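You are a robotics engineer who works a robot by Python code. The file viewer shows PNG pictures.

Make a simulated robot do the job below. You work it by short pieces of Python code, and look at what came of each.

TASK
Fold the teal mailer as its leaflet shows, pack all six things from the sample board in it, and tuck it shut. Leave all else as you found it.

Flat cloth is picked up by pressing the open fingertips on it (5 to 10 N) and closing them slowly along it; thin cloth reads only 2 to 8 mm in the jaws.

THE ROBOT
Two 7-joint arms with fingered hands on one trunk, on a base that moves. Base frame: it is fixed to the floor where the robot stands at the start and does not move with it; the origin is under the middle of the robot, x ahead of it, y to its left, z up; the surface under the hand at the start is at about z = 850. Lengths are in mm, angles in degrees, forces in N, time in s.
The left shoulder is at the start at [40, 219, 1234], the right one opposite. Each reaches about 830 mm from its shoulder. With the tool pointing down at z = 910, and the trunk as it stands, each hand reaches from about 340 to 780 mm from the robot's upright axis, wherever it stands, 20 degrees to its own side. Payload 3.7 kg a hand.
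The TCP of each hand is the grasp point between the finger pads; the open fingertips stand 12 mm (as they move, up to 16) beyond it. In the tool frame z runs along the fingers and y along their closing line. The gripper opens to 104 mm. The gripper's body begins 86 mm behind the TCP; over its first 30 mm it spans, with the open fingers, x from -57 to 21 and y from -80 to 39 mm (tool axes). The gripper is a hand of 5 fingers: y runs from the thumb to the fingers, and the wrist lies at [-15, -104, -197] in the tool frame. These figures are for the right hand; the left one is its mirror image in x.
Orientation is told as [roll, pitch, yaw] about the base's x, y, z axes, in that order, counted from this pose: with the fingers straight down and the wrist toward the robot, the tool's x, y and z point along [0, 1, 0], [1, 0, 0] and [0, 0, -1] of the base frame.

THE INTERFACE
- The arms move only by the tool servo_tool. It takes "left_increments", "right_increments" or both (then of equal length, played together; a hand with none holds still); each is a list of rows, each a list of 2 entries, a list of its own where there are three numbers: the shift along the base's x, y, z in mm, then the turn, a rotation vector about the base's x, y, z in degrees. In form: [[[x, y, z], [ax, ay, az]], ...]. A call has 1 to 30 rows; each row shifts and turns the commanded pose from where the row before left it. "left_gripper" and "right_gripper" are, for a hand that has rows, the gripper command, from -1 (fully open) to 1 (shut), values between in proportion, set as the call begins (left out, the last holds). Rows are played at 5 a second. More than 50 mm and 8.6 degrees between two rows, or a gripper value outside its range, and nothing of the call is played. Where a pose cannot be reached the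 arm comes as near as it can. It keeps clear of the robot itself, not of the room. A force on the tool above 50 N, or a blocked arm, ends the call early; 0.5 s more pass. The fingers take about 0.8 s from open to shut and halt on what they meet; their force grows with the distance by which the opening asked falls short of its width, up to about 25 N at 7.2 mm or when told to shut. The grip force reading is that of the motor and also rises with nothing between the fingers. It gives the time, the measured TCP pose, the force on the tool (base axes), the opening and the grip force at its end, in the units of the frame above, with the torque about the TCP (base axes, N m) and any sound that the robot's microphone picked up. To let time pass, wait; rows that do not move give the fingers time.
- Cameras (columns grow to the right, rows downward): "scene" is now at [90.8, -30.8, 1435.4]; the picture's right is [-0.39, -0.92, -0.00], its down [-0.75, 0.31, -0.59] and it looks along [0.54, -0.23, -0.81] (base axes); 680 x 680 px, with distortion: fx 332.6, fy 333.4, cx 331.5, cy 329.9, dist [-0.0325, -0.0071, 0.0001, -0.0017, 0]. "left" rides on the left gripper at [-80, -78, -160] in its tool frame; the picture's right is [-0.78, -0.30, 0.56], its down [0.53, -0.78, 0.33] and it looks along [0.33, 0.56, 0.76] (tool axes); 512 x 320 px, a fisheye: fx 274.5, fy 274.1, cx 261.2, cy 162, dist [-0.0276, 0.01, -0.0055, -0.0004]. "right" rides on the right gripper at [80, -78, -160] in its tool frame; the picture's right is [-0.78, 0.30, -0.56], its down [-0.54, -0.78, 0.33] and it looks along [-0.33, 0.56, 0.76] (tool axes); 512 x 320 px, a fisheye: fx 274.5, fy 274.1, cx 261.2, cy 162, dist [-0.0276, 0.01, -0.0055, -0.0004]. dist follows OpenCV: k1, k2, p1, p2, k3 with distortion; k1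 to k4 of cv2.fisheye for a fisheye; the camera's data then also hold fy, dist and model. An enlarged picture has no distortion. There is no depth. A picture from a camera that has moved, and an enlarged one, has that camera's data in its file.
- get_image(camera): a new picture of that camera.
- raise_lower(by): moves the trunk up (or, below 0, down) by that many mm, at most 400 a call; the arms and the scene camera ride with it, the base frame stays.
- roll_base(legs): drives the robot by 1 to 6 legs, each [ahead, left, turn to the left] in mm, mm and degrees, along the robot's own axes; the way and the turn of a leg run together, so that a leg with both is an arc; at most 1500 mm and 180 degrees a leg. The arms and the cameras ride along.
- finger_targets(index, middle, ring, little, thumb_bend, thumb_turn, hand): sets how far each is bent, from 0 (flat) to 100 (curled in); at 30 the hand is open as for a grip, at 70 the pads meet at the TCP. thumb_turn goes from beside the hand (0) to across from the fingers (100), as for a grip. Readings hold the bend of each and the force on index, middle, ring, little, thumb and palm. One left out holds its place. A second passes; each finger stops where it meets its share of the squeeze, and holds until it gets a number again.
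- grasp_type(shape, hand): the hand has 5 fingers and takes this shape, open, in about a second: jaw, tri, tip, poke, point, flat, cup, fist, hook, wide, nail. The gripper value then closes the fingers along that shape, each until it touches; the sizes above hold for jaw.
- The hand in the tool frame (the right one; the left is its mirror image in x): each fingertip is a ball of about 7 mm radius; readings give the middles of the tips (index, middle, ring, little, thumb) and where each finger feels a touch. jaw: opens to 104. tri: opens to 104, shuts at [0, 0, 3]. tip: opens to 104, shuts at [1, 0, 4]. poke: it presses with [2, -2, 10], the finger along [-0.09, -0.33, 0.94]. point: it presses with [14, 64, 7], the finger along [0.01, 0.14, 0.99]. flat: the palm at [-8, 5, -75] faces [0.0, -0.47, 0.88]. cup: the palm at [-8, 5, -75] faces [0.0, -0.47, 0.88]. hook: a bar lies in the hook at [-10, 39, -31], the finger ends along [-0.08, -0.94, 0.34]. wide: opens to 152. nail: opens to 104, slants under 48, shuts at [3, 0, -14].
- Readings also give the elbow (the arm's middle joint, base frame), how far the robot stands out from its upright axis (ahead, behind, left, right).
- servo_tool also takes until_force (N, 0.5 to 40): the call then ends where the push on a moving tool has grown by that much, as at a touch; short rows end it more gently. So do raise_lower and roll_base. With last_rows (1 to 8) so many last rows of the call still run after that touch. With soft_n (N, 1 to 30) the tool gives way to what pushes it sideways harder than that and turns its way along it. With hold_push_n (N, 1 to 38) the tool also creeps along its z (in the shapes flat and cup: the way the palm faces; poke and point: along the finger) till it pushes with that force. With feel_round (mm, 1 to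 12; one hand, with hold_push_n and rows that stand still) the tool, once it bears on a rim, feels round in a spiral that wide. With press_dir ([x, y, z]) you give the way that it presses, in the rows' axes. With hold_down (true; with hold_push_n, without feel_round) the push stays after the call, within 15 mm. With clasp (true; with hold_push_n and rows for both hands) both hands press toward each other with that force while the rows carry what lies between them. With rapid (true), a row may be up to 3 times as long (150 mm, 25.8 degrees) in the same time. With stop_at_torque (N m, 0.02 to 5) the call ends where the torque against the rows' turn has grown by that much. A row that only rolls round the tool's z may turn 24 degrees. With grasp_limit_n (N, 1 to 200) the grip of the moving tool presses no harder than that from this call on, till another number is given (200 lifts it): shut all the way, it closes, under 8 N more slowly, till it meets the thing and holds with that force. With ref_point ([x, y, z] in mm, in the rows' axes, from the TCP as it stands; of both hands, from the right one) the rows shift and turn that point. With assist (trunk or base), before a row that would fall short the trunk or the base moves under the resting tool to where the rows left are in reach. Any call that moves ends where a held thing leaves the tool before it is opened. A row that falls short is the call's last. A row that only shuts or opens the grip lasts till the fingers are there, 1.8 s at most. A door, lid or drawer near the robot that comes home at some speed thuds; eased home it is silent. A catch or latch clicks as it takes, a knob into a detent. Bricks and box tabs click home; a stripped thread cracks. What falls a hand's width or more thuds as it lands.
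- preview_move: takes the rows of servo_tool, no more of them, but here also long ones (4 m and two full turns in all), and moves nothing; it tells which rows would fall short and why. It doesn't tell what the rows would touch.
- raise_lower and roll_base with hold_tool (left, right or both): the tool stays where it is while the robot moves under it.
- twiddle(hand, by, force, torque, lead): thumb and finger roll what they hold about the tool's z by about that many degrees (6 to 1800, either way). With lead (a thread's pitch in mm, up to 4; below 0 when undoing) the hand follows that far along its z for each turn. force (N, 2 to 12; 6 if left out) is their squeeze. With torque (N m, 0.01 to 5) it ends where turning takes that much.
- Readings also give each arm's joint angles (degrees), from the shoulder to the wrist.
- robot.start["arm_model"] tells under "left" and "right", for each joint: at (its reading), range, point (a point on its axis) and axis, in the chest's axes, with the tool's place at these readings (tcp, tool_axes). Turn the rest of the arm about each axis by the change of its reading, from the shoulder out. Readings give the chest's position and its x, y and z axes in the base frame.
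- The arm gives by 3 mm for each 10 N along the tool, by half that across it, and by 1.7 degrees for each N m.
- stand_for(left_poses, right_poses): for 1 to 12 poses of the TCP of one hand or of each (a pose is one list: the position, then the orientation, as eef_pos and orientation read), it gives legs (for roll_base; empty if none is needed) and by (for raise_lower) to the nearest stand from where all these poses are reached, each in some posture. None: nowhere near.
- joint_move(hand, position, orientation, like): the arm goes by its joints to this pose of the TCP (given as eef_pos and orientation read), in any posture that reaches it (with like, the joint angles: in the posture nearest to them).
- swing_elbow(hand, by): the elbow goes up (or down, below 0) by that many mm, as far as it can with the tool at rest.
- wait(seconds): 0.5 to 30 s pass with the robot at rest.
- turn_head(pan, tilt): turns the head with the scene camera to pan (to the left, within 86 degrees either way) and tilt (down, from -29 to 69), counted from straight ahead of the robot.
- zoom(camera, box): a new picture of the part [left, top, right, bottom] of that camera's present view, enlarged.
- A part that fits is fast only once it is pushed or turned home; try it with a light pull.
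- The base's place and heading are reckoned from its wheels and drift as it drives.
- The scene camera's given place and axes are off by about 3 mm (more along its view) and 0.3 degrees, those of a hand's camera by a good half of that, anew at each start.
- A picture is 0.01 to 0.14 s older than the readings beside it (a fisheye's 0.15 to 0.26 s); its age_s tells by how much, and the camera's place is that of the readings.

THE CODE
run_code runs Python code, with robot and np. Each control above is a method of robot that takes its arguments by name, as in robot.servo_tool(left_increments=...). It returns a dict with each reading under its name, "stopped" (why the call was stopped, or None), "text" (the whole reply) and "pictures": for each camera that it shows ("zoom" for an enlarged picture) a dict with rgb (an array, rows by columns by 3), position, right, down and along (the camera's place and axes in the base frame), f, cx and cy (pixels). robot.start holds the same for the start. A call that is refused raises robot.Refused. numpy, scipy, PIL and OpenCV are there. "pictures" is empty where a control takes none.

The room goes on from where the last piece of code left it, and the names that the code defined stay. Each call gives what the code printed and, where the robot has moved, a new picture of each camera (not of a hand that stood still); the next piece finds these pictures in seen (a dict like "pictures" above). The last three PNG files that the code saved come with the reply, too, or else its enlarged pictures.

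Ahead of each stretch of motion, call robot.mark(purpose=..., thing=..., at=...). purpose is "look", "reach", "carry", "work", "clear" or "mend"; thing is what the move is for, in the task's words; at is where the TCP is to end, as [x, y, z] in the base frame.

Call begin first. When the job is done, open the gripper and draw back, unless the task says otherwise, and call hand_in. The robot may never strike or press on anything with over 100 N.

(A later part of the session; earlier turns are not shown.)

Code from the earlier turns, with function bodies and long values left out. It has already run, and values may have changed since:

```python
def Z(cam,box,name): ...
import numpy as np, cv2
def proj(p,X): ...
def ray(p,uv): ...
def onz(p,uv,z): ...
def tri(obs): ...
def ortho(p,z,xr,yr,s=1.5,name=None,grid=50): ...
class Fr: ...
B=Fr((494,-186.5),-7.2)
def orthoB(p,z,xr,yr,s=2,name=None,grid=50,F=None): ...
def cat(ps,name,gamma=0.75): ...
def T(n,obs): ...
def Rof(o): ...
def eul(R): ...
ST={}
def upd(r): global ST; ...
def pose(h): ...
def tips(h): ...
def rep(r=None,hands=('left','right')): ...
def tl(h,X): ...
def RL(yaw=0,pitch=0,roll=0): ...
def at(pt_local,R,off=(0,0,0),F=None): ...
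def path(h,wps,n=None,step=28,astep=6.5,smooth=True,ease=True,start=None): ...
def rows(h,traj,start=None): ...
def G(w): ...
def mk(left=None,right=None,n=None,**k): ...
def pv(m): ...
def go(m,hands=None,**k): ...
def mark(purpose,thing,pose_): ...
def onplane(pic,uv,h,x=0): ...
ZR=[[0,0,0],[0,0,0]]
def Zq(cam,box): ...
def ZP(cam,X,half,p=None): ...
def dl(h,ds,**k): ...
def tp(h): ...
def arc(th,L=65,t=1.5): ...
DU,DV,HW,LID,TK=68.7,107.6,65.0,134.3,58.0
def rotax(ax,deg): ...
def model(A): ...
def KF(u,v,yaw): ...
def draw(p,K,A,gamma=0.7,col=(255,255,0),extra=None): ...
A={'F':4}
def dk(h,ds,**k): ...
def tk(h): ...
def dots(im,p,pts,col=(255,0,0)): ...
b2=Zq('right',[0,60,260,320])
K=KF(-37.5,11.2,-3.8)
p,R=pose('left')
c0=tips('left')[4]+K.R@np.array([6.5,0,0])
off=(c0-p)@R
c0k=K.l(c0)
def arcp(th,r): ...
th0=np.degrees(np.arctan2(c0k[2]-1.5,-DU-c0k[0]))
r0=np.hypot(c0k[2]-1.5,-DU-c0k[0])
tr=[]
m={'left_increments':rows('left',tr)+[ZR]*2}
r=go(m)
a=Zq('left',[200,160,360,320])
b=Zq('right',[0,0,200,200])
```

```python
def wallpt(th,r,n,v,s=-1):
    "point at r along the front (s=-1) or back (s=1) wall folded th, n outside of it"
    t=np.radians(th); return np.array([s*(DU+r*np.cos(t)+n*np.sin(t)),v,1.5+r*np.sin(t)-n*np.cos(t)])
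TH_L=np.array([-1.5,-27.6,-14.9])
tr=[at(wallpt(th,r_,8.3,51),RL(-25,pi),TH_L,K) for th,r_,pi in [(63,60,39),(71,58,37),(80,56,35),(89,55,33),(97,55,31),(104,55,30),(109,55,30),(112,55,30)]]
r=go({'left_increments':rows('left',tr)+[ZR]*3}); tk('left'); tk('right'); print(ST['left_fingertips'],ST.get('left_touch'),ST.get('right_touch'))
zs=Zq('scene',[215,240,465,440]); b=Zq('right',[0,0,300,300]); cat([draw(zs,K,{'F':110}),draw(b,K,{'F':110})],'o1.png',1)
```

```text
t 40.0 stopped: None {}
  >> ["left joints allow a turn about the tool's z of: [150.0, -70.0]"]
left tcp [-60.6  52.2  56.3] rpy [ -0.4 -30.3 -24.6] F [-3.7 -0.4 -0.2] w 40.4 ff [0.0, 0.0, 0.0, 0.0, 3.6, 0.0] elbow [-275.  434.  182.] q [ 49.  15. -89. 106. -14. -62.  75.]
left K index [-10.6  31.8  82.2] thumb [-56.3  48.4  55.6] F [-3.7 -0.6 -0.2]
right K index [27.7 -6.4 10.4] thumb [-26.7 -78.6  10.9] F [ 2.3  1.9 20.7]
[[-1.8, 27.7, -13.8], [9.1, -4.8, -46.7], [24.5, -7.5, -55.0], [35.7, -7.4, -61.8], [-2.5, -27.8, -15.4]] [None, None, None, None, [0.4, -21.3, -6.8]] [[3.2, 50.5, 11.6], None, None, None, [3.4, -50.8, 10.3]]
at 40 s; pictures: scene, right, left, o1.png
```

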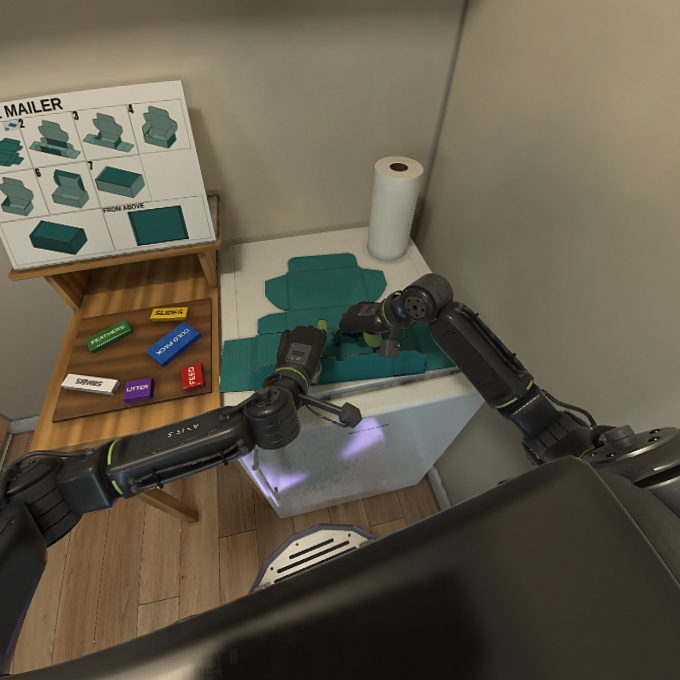

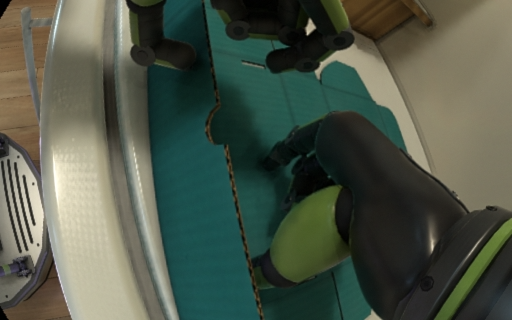

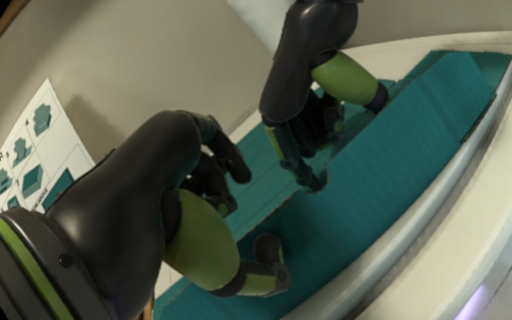

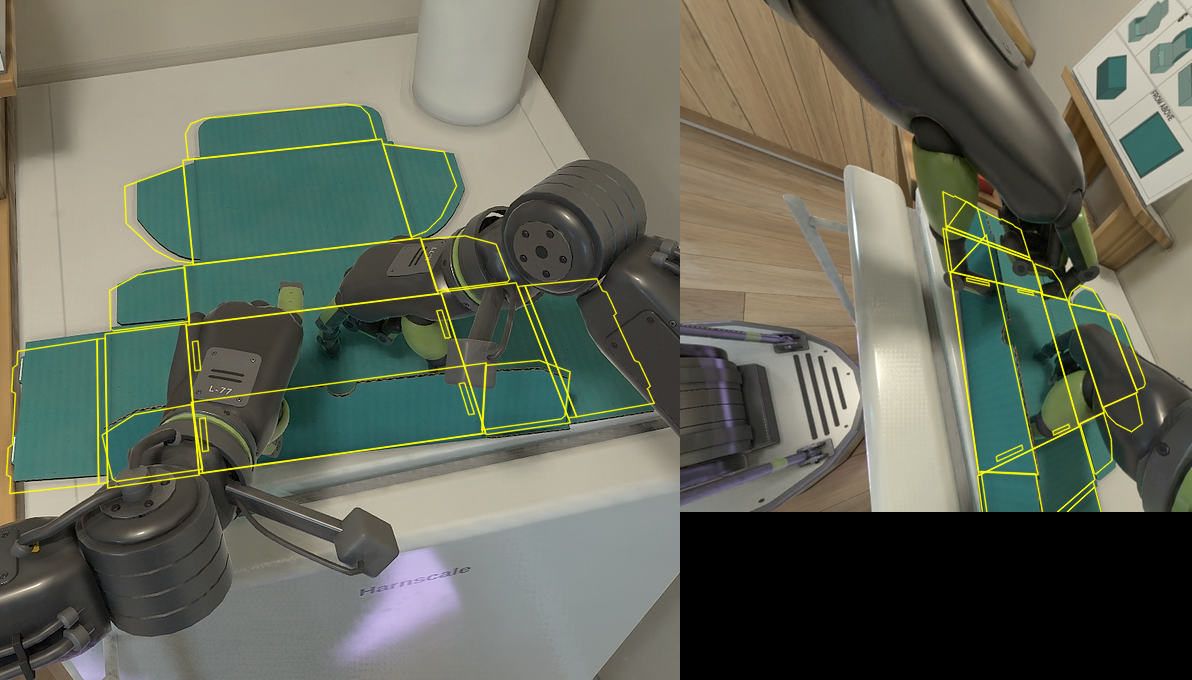

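```python
tr=[at(wallpt(th,55,8.3,51),RL(-25,30),TH_L,K) for th in (107,98,88,79,74)]
mark("clear","teal mailer: let the front wall spring back",tr[-1])
r=go({'left_increments':rows('left',tr)+[ZR]*2}); tk('left')
zs=Zq('scene',[215,240,465,440]); b=Zq('right',[0,0,300,320]); a=Zq('left',[200,0,512,320])
cat([zs,b,a],'o1.png',0.7)
```

```text
t 42.7 stopped: None {}
  >> ["left joints allow a turn about the tool's z of: [150.0, -70.0]"]
left tcp [-93.8  58.   52.4] rpy [  0.2 -30.1 -24.9] F [-1.1  0.1 -1.3] w 40.3 ff [0.0, 0.1, 0.1, 0.0, 1.5, 0.0] elbow [-290.  440.  170.] q [ 46.  16. -91. 112. -17. -66.  75.]
left K index [-44.   35.1  78.2] thumb [-90.1  50.7  51.3] F [-1.1 -0.  -1.3]
at 43 s; pictures: scene, left, o1.png
```

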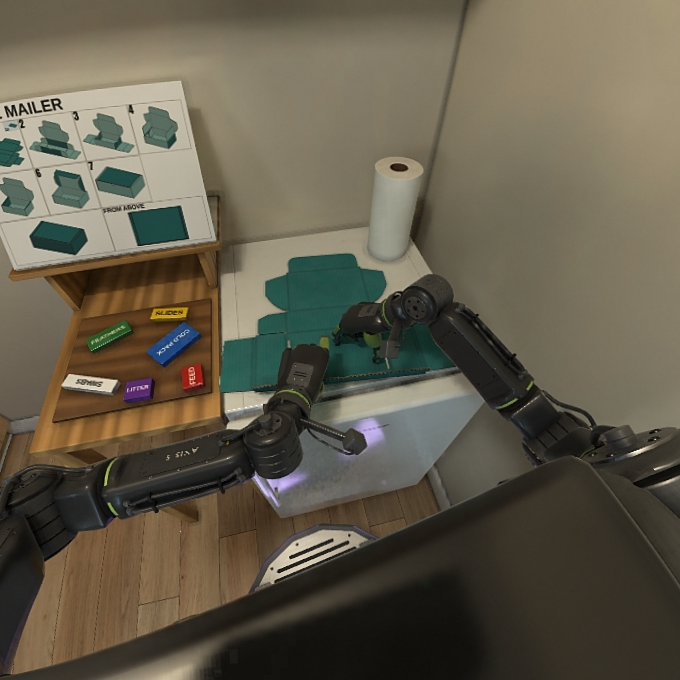

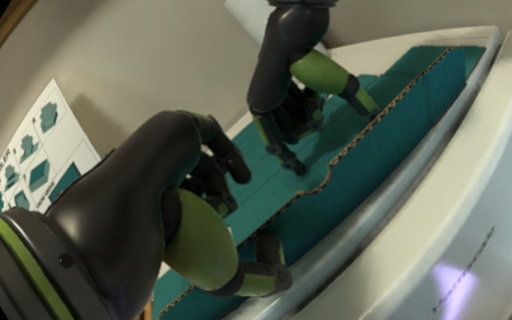

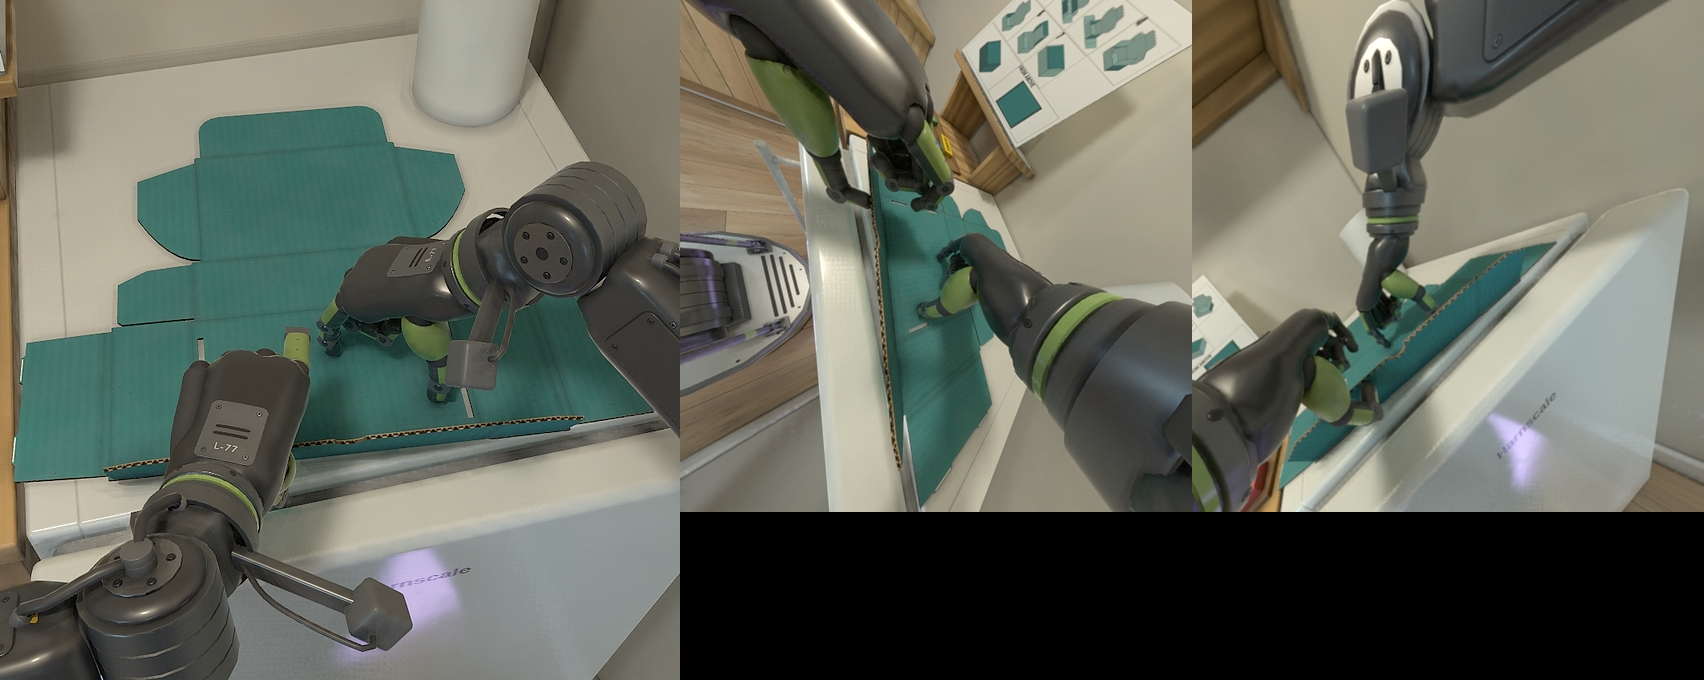

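```python
r=robot.wait(seconds=1.5); upd(r); tk('left'); print(ST['left_finger forces'])
tr=[at(wallpt(th,55,8.3,51),RL(-25,30),TH_L,K) for th in (68,60,54)]
r=go({'left_increments':rows('left',tr)+[ZR]*3}); tk('left')
b=Zq('right',[0,0,300,320]); a=Zq('left',[200,130,390,320])
cat([b,a],'o1.png',0.7)
```

```text
left K index [-44.1  34.7  78.1] thumb [-90.1  50.3  51.2] F [-1.8 -0.1 -0.6]
[0.0, 0.0, 0.0, 0.0, 1.5, 0.0]
t 45.6 stopped: None {}
  >> ["left joints allow a turn about the tool's z of: [140.0, -60.0]"]
left tcp [-112.5   55.1   42.2] rpy [  0.1 -29.7 -25.2] F [ 0.5 -0.6  0. ] w 40.5 ff [0.1, 0.0, 0.1, 0.0, 0.0, 0.0] elbow [-296.  440.  160.] q [ 44.  16. -92. 113. -20. -67.  76.]
left K index [-62.4  30.9  67.9] thumb [-108.2   49.1   40.8] F [ 0.5 -0.6  0. ]
at 46 s; pictures: scene, left, o1.png
```

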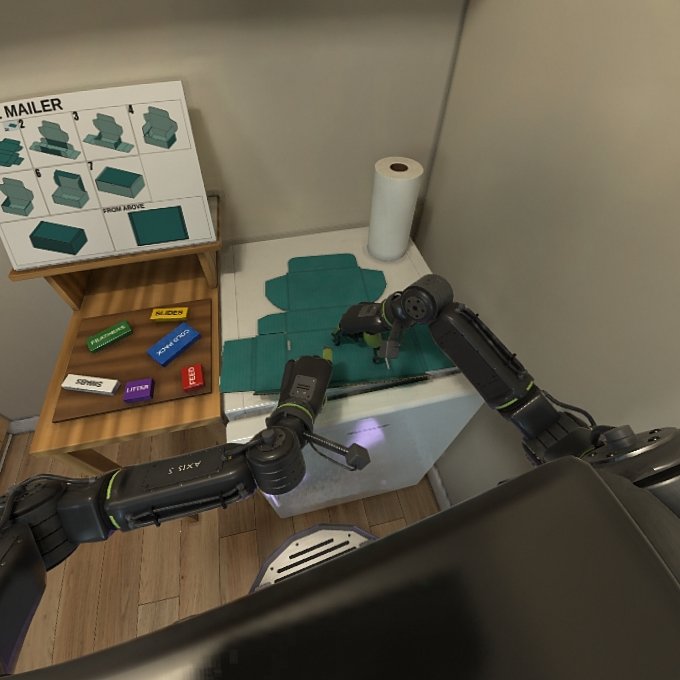

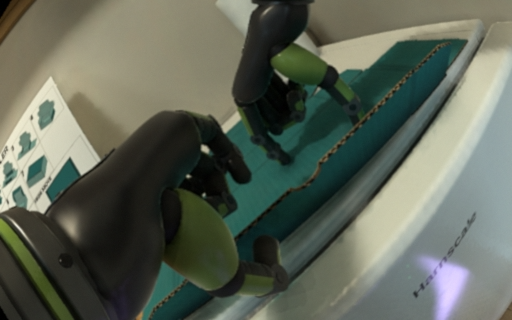

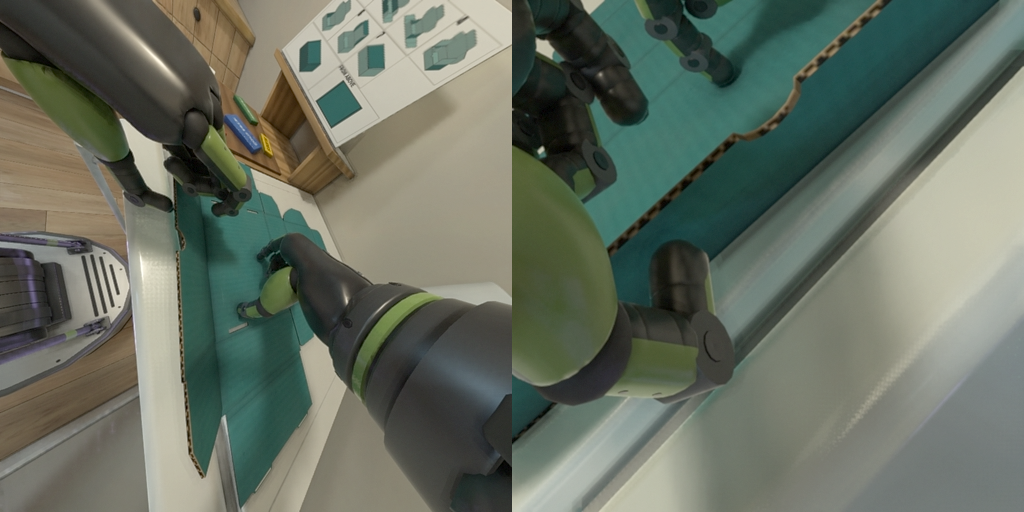

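```python
from scipy.optimize import least_squares
def mpt(P,key):
    if key[0]=='notch':
        Q=P['F']; return Q[1]+(Q[2]-Q[1])*(105+key[1]*10.8)/210
    return P[key[0]][key[1]]
def fit(obs,K0,A0,free,fixK=False):
    k0=np.r_[B.l(K0.o)[:2],K0.yaw-B.yaw]
    def un(x):
        A=dict(A0); A.update(dict(zip(free,x[3:]))); return (K0 if fixK else KF(*x[:3])),A
    def res(x):
        K_,A=un(x); P=model(A); out=[]
        for p,uv,key in obs:
            X=K_.w(mpt(P,key)); o,d=ray(p,uv); e=(X-o)-((X-o)@d)*d; out+=list(e)
        return np.r_[out,(x[:3]-k0)*0.02]
    s=least_squares(res,np.r_[k0,[A0.get(f,0) for f in free]])
    K_,A=un(s.x); print('K',np.round(np.r_[B.l(K_.o)[:2],K_.yaw-B.yaw],1),{f:round(float(A[f]),1) for f in free},'res',np.round(np.linalg.norm(s.fun[:-3].reshape(-1,3),axis=1),1))
    return K_,A
obs=[(zs,(137,182),('DL',4)),(zs,(138,225),('DL',3)),(zs,(455,154),('DR',4)),(zs,(465,190),('DR',3)),(zs,(27,342),('Li',10)),(zs,(17,479),('Li',1)),(zs,(118,285),('BL',3)),
     (b,(177,226),('notch',1)),(b,(181,251),('notch',-1)),(a,(221,135),('notch',1)),(a,(285,77),('notch',-1))]
K,A=fit(obs,K,{'F':60},['F'])
zs2=Zq('scene',[215,240,465,440])
cat([draw(zs2,K,A),draw(b,K,A),draw(a,K,A)],'o1.png',1)
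```

```text
K [-37.9   8.7  -5.8] {'F': 59.9} res [0.7 6.2 1.3 2.2 2.1 5.1 0.6 1.8 1.8 3.2 1.4]
at 46 s; pictures: o1.png
```

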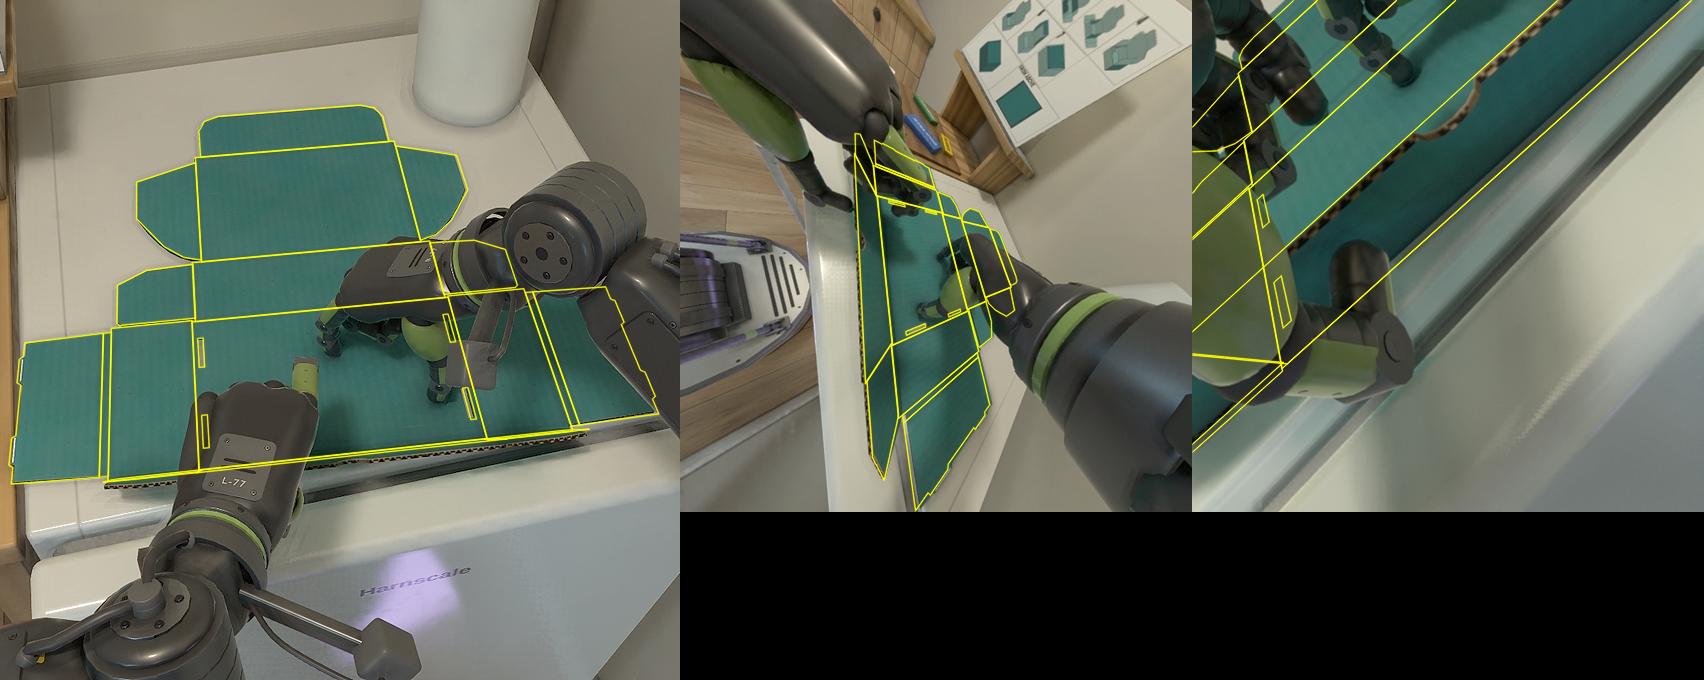

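```python
def RK(yaw=0,pitch=0,roll=0): return RL(yaw+K.yaw-B.yaw,pitch,roll)
def ak(pt,R,off=(0,0,0)): return at(pt,R,off,K)
Rr=RK(46)
p,R=pose('right'); pk=K.l(p); print(pk)
w=[ak(pk+[8,0,12],R),ak([60,-42,28],Rr),ak([66,-42,17],Rr)]
mark("reach","teal mailer: hold the base further back",w[-1])
r=go(mk(None,w,step=22),right_gripper=-1)
r=go({'right_increments':[[[0,0,-2],[0,0,0]]]*5},until_force=4)
robot.mark(purpose="work", thing="teal mailer: hold the base down", at=ST['right_eef_pos'])
r=go({'right_increments':[ZR]*5},hold_push_n=18,hold_down=True); tk('right'); print(ST['right_touch'],ST['right_fingertips'])
```

```text
[  2.26837405 -39.3165843   14.7       ]
t 47.3 stopped: None {}
  >> ["right joints allow a turn about the tool's z of: [100.0, -160.0]"]
right tcp [ 18.3 -40.    9.4] rpy [ 0.2 -0.3 39.9] F [-2.5  0.1  9.5] w 97.0 ff [4.7, 0.0, 0.1, 0.0, 5.2, 0.0] elbow [-317. -224.  129.] q [ 20.  30. -15.  97.  44. -72. -15.]
t 48.6 stopped: stopped in row 3 (right hand): the force on the tool changed by as much as was asked; the commanded pose now lies on the row's line, as far along as the tool got {}
  >> ["right joints allow a turn about the tool's z of: [110.0, -160.0]", "stopped in row 3 (right hand): the force on the tool changed by as much as was asked; the commanded pose now lies on the row's line, as far along as the tool got"]
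right tcp [ 21.6 -40.8  11. ] rpy [ 0.3 -0.3 39.9] F [-1.3 -0.2  3.4] w 103.1 ff [0.3, 0.0, 0.1, 0.0, 3.3, 0.1] elbow [-312. -226.  128.] q [ 20.  30. -15.  98.  44. -73. -15.]
t 49.7 stopped: None {}
  >> ["right joints allow a turn about the tool's z of: [100.0, -160.0]"]
right tcp [ 21.6 -39.6  11.9] rpy [ 0.2 -0.2 39.9] F [ 0.1  1.1 16.9] w 104.2 ff [4.6, 0.1, 0.1, 0.1, 12.6, 0.0] elbow [-310. -224.  130.] q [ 20.  30. -15.  97.  44. -72. -16.]
right K index [104.6   0.5   9.9] thumb [ 22.9 -84.7   9. ] F [-0.1  1.1 16.9]
[[-0.3, 58.5, 7.1], None, None, None, [-0.1, -58.7, 6.1]] [[0.7, 58.7, 2.2], [-9.5, -4.4, -47.6], [-24.2, -7.4, -55.9], [-36.0, -9.2, -61.2], [-0.2, -59.4, 2.7]]
at 50 s; pictures: scene, right
```

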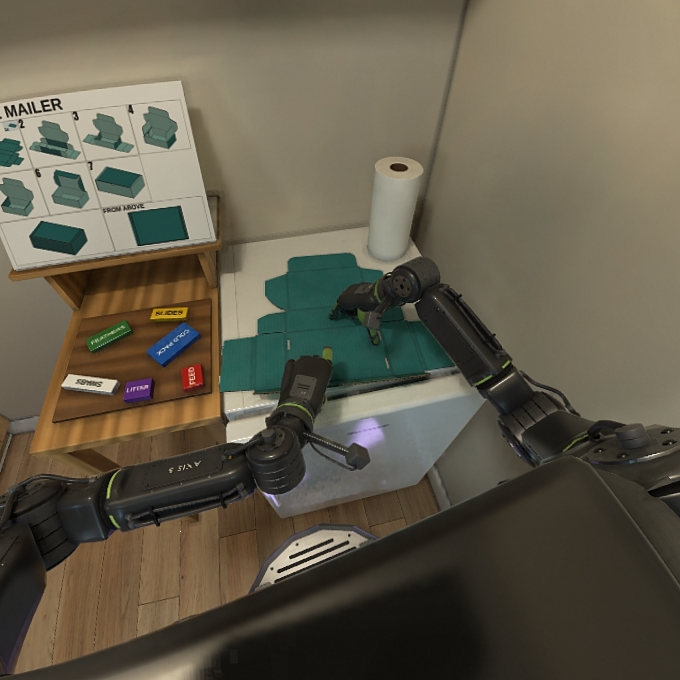

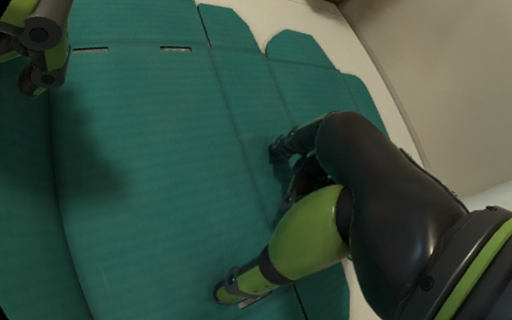

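```python
def thumb_arc(ths,r_=55,v=46,pi=25,yaw=-20,n=8.3,hold=2,**k):
    tr=[ak(wallpt(th,r_,n,v),RK(yaw,pi),TH_L) for th in ths]
    r=go({'left_increments':rows('left',tr)+[ZR]*hold},**k); t=tk('left')
    F=np.array(ST['left_force'])@K.R; th=np.radians(ths[-1]); print('th',ths[-1],'normal',round(-F[0]*np.sin(th)-F[2]*np.cos(th),2),'radial',round(-F[0]*np.cos(th)+F[2]*np.sin(th),2)); return r
mark("work","teal mailer: break the front crease",ak(wallpt(150,55,8.3,46),RK(-20,25),TH_L))
r=thumb_arc([62,76,92,108,122,130])
r=thumb_arc([137,145,150]); tk('right')
zs=Zq('scene',[215,240,465,440]); b=Zq('right',[0,0,300,320]); a=Zq('left',[200,0,512,320]); A['F']=150
cat([draw(zs,K,A),draw(b,K,A),draw(a,K,A)],'o1.png',1)
```

```text
t 51.8 stopped: None {}
  >> ["left joints allow a turn about the tool's z of: [150.0, -70.0]"]
left tcp [-44.5  45.6  50.3] rpy [  0.1 -24.8 -26.1] F [-3.9  0.4  0.2] w 40.3 ff [0.0, 0.0, 0.0, 0.1, 4.7, 0.0] elbow [-264.  422.  190.] q [ 51.  12. -87. 101.  -4. -60.  70.]
left K index [ 7.3 27.6 74.4] thumb [-41.2  43.5  52.7] F [-3.9  0.   0.2]
th 130 normal 3.12 radial -2.36
t 53.6 stopped: None {}
  >> ["left joints allow a turn about the tool's z of: [140.0, -60.0]"]
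left tcp [-32.8  44.2  39.2] rpy [  0.  -25.1 -25.7] F [-8.3  4.3 11.5] w 40.6 ff [0.1, 0.0, 0.1, 0.0, 17.0, 0.0] elbow [-267.  418.  188.] q [ 51.  11. -87.  97.  -5. -56.  70.]
left K index [19.  27.6 63.4] thumb [-29.4  45.3  42.1] F [-8.7  3.4 11.5]
th 150 normal 14.31 radial -1.78
right K index [101.9  -4.3   9.9] thumb [ 22.2 -86.3   9.9] F [ 4.3 -1.2 16.7]
at 55 s; pictures: scene, right, left, o1.png
```

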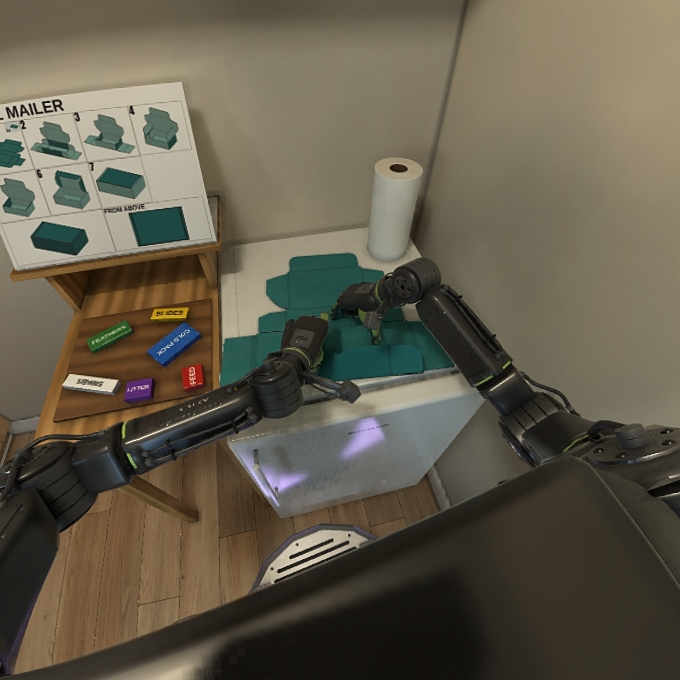

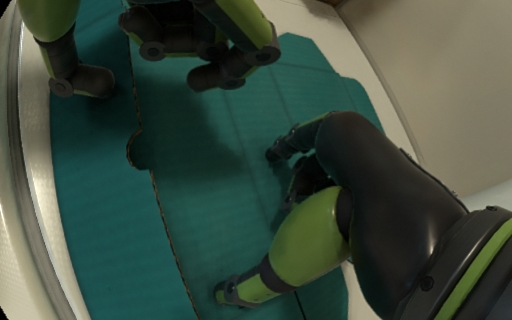

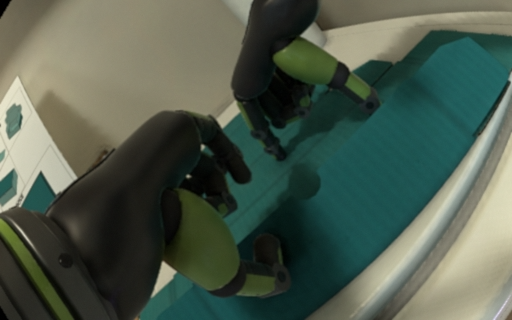

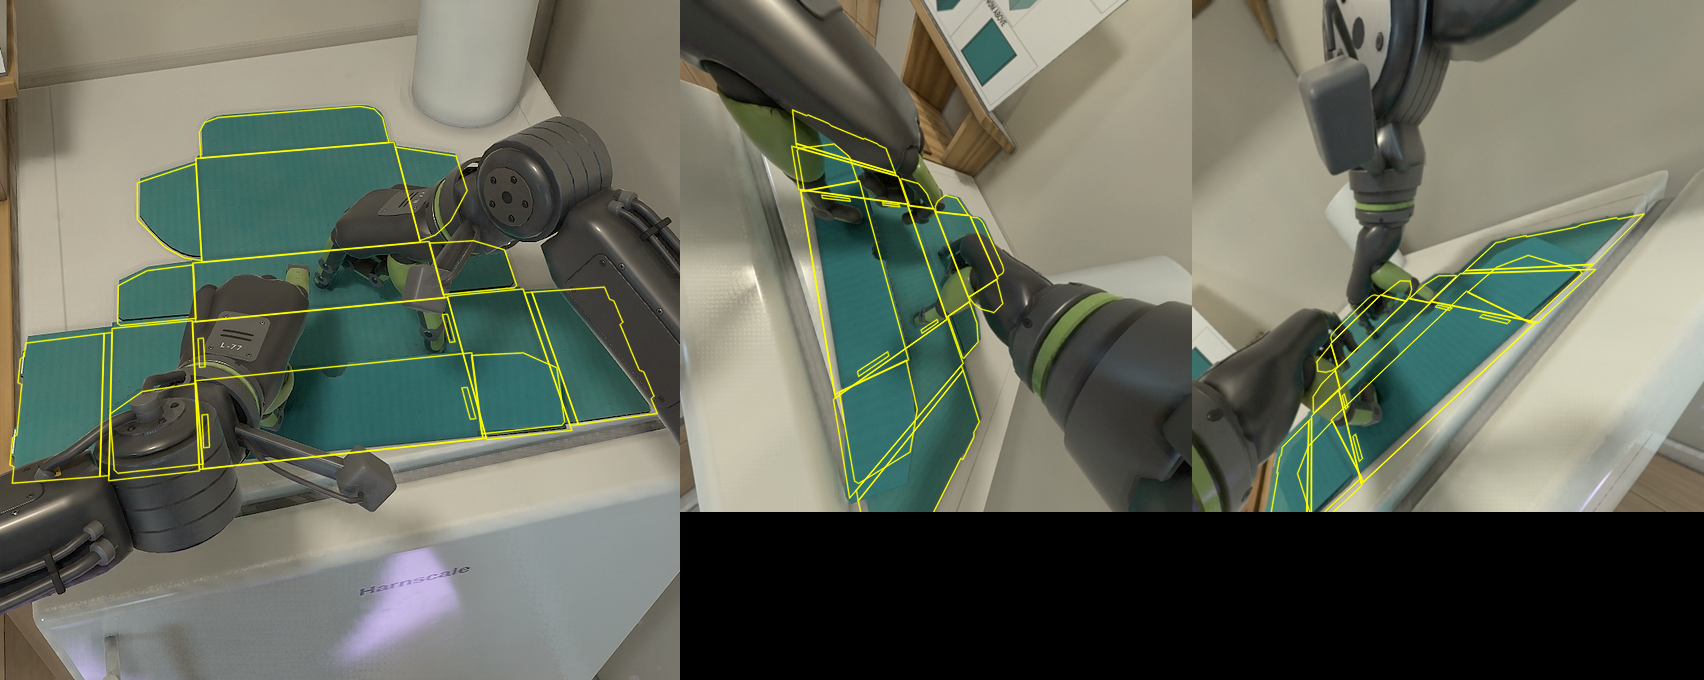

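```python
a0=Zq('left',[230,100,400,270]); b0=Zq('right',[60,80,230,250])
tr=[ak(wallpt(th,55,8.3,46),RK(-20,25),TH_L) for th in (138,122,104,88,74,64)]
# the arm gives under load: start from the commanded pose
st=ak(wallpt(150,55,8.3,46),RK(-20,25),TH_L)
mark("clear","teal mailer: let the front wall spring back",tr[-1])
r=go({'left_increments':rows('left',tr,start=st)+[ZR]*2}); tk('left')
a=Zq('left',[200,130,390,320]); b=Zq('right',[0,80,170,250])
cat([a0,b0],'o1.png',0.6); cat([a,b],'o2.png',0.6)
```

```text
t 61.0 stopped: None {}
  >> ["left joints allow a turn about the tool's z of: [140.0, -60.0]"]
left tcp [-103.7   52.6   42.5] rpy [  0.1 -25.  -25.7] F [-0.6 -0.3  0.9] w 40.3 ff [0.0, 0.0, 0.1, 0.0, 0.0, 0.0] elbow [-285.  436.  169.] q [ 46.  15. -90. 111. -11. -68.  72.]
left K index [-52.4  28.7  66.7] thumb [-100.1   45.5   44.4] F [-0.5 -0.3  0.9]
at 62 s; pictures: scene, left, o1.png, o2.png
```

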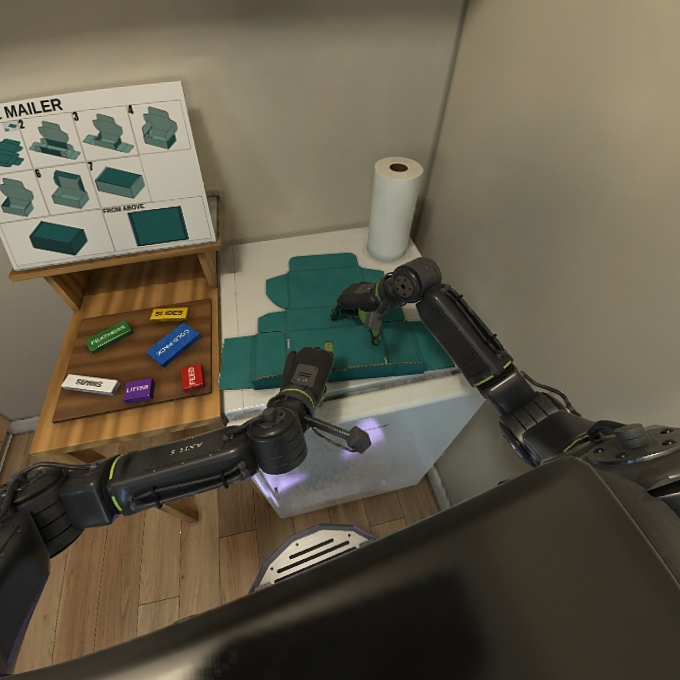

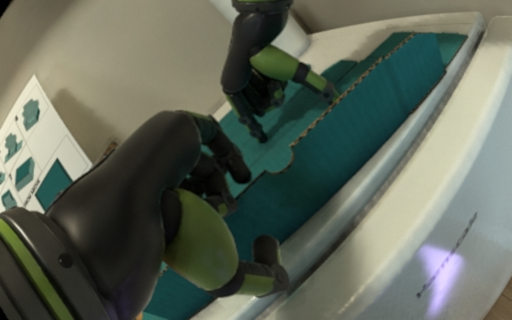

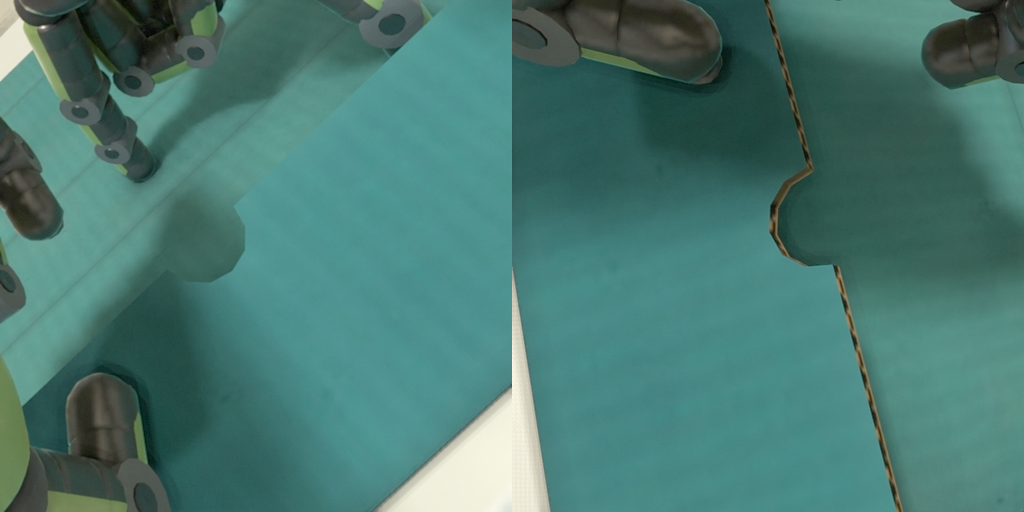

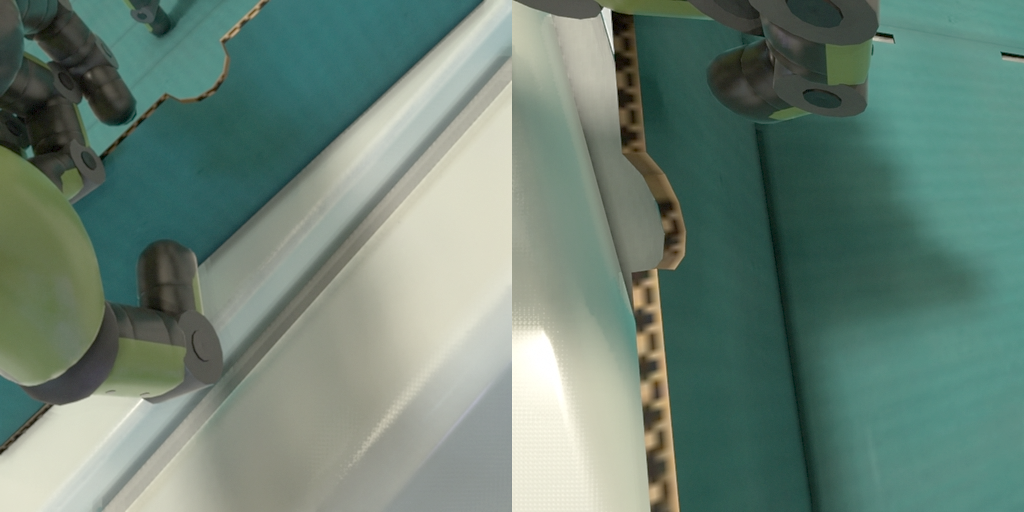

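```python
fit([(a0,(167,270),('notch',1)),(a0,(234,206),('notch',-1)),(b0,(812-512,168),('notch',1)),(b0,(836-512,266),('notch',-1))],K,{'F':140},['F'],True)
fit([(a,(167,97),('notch',1)),(a,(225,41),('notch',-1)),(b,(636-512,152),('notch',1)),(b,(647-512,271),('notch',-1))],K,{'F':80},['F'],True)
zs=Zq('scene',[215,240,465,440]); A['F']=84
zs3=Zq('scene',[350,330,450,410])
cat([draw(zs,K,A),draw(zs3,K,A)],'o1.png',1)
```

```text
K [-37.9   8.7  -5.8] {'F': 141.0} res [7.6 7.3 8.9 8.2]
K [-37.9   8.7  -5.8] {'F': 87.0} res [6.1 3.9 3.3 2.8]
at 65 s; pictures: o1.png
```

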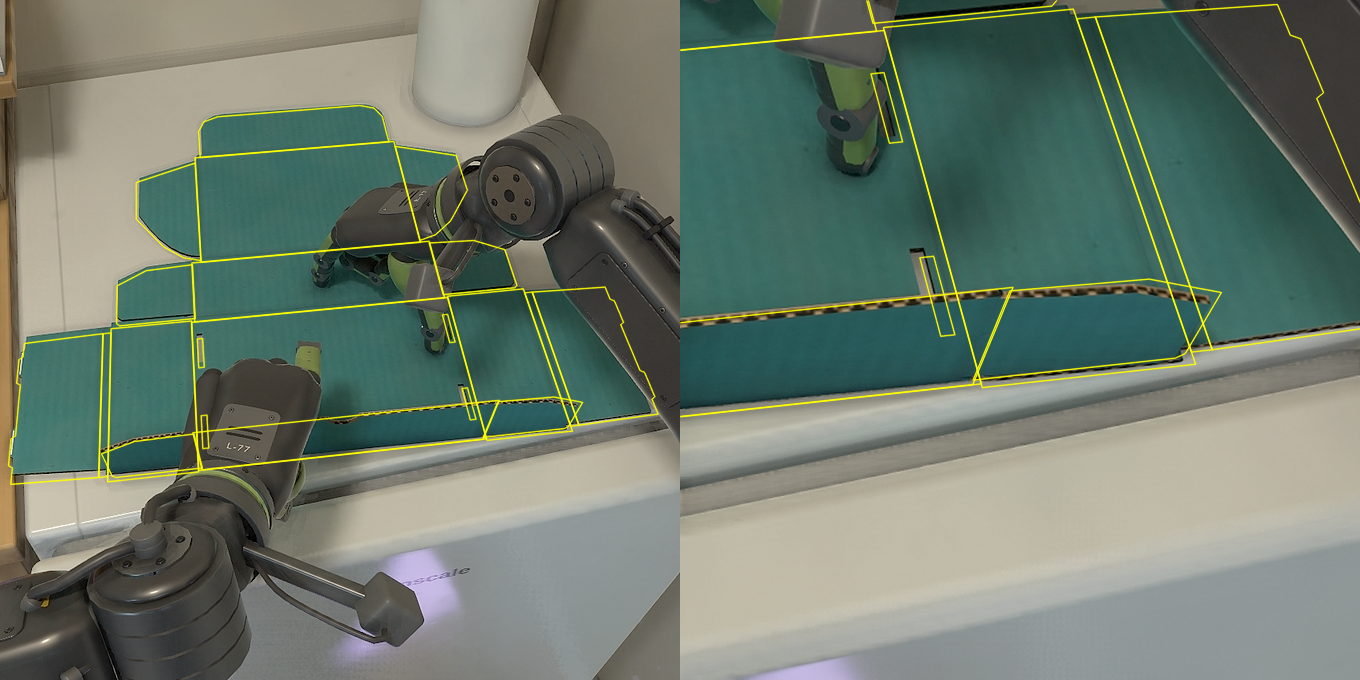

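```python
K=KF(-34.5,9.5,-6.0)
IX_R=np.array([1.8,27.3,-14.1])
def cmdpose(h,c=0.5):
    "estimate of the commanded pose of a hand that presses"
    p,R=pose(h); F=np.array(ST[h+'_force']); return (p-np.array([0.2,0.2,c])*F,R)
sr=cmdpose('right'); pk=K.l(pose('right')[0])
wr=[ak(pk+[3,0,16],RK(44)),ak([150,-80,50],RK(15,-2)),ak([262,-120,36],RK(-10,-4),IX_R)]
pl_=K.l(pose('left')[0])
wl=[ak(pl_+[-3,3,42],RK(-25,20)),ak([-50,48,112],RK(-55,8)),ak([-22,36,92],RK(-76,1))]
n=14
m={'left_increments':rows('left',path('left',wl,n=n)),'right_increments':rows('right',path('right',wr,n=n,start=sr),start=sr)}
r=pv(m); print(K.l(B.w([280,-205,0])))
```

```text
14 rows: every row is in reach
left fingertips at the last pose, as now bent (base frame): [[447.0, -159.0, 957.0], [457.0, -128.0, 989.0], [473.0, -124.0, 997.0], [484.0, -123.0, 1004.0], [445.0, -104.0, 957.0]]
right fingertips at the last pose, as now bent (base frame): [[707.0, -361.0, 862.0], [656.0, -349.0, 919.0], [647.0, -363.0, 927.0], [641.0, -373.0, 933.0], [605.0, -316.0, 875.0]]
[ 335.19849146 -180.45074486    0.        ]
at 67 s; pictures: scene
```

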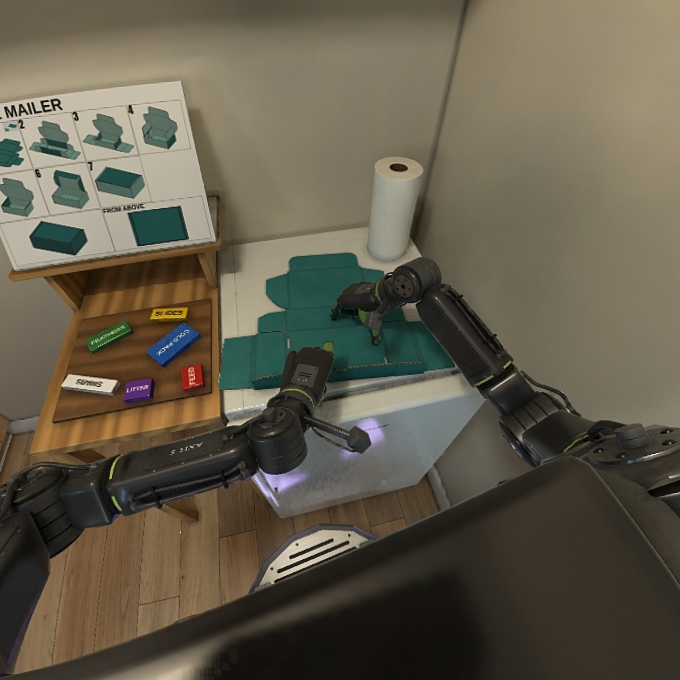

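```python
wr[-1]=ak([256,-120,36],RK(-10,-4),IX_R)
m={'left_increments':rows('left',path('left',wl,n=n)),'right_increments':rows('right',path('right',wr,n=n,start=sr),start=sr)}
mark("reach","teal mailer: back wall and lid",ak([260,-120,9],RK(-10,-4),IX_R))
r=go({k:v[:3] for k,v in m.items()})
r=go({k:v[3:] for k,v in m.items()},right_gripper=G(40)); tk('right'); print(ST['right_fingertips'])
r=robot.grasp_type(shape='jaw',hand='left'); upd(r)
zs=Zq('scene',[215,200,465,440]); b=Zq('right',[60,0,400,320]); a=Zq('left',[150,0,512,320]); A['F']=82
cat([draw(zs,K,A),draw(b,K,A),draw(a,K,A)],'o1.png',1)
```

```text
t 69.6 stopped: None {}
  >> ["left joints allow a turn about the tool's z of: [60.0, -70.0]", "right joints allow a turn about the tool's z of: [80.0, -160.0]"]
left tcp [-106.    54.8   85.7] rpy [  0.  -20.  -31.5] F [-0.8  0.6  0.1] w 40.3 ff [0.0, 0.0, 0.0, 0.0, 0.0, 0.1] elbow [-261.  448.  206.] q [ 54.  16. -87. 117.   6. -69.  64.]
right tcp [ 28.1 -43.8  29.8] rpy [ 0.2  0.9 34. ] F [ 0.2 -0.2  0. ] w 96.9 ff [0.1, 0.0, 0.0, 0.1, 0.0, 0.1] elbow [-302. -222.  135.] q [ 22.  29. -14.  99.  40. -77.  -8.]
t 72.6 stopped: None {}
  >> ["left joints allow a turn about the tool's z of: [60.0, -140.0]", "right joints allow a turn about the tool's z of: [50.0, -60.0]"]
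left tcp [-54.3  47.8  91.3] rpy [ -0.4  -1.2 -82. ] F [-0.3 -0.2  0.3] w 40.3 ff [0.0, 0.0, 0.0, 0.0, 0.1, 0.0] elbow [-197.  412.  315.] q [ 77.   9. -91.  80.  92. -49. -23.]
right tcp [ 177.4 -131.3   20. ] rpy [  0.4   4.7 -16. ] F [-0.1 -0.1  0.1] w 40.9 ff [0.1, 0.0, 0.0, 0.0, 0.0, 0.1] elbow [-204. -152.  191.] q [ 46.  18. -14.  57.  10. -71.  25.]
right K index [ 253.3 -121.8   32. ] thumb [ 199.6 -111.2   37.4] F [-0.1 -0.1  0.1]
[[1.1, 27.1, -14.3], [-9.5, -4.4, -47.6], [-24.2, -7.4, -55.9], [-36.0, -9.2, -61.2], [2.2, -27.9, -15.2]]
at 74 s; pictures: scene, right, left, o1.png
```

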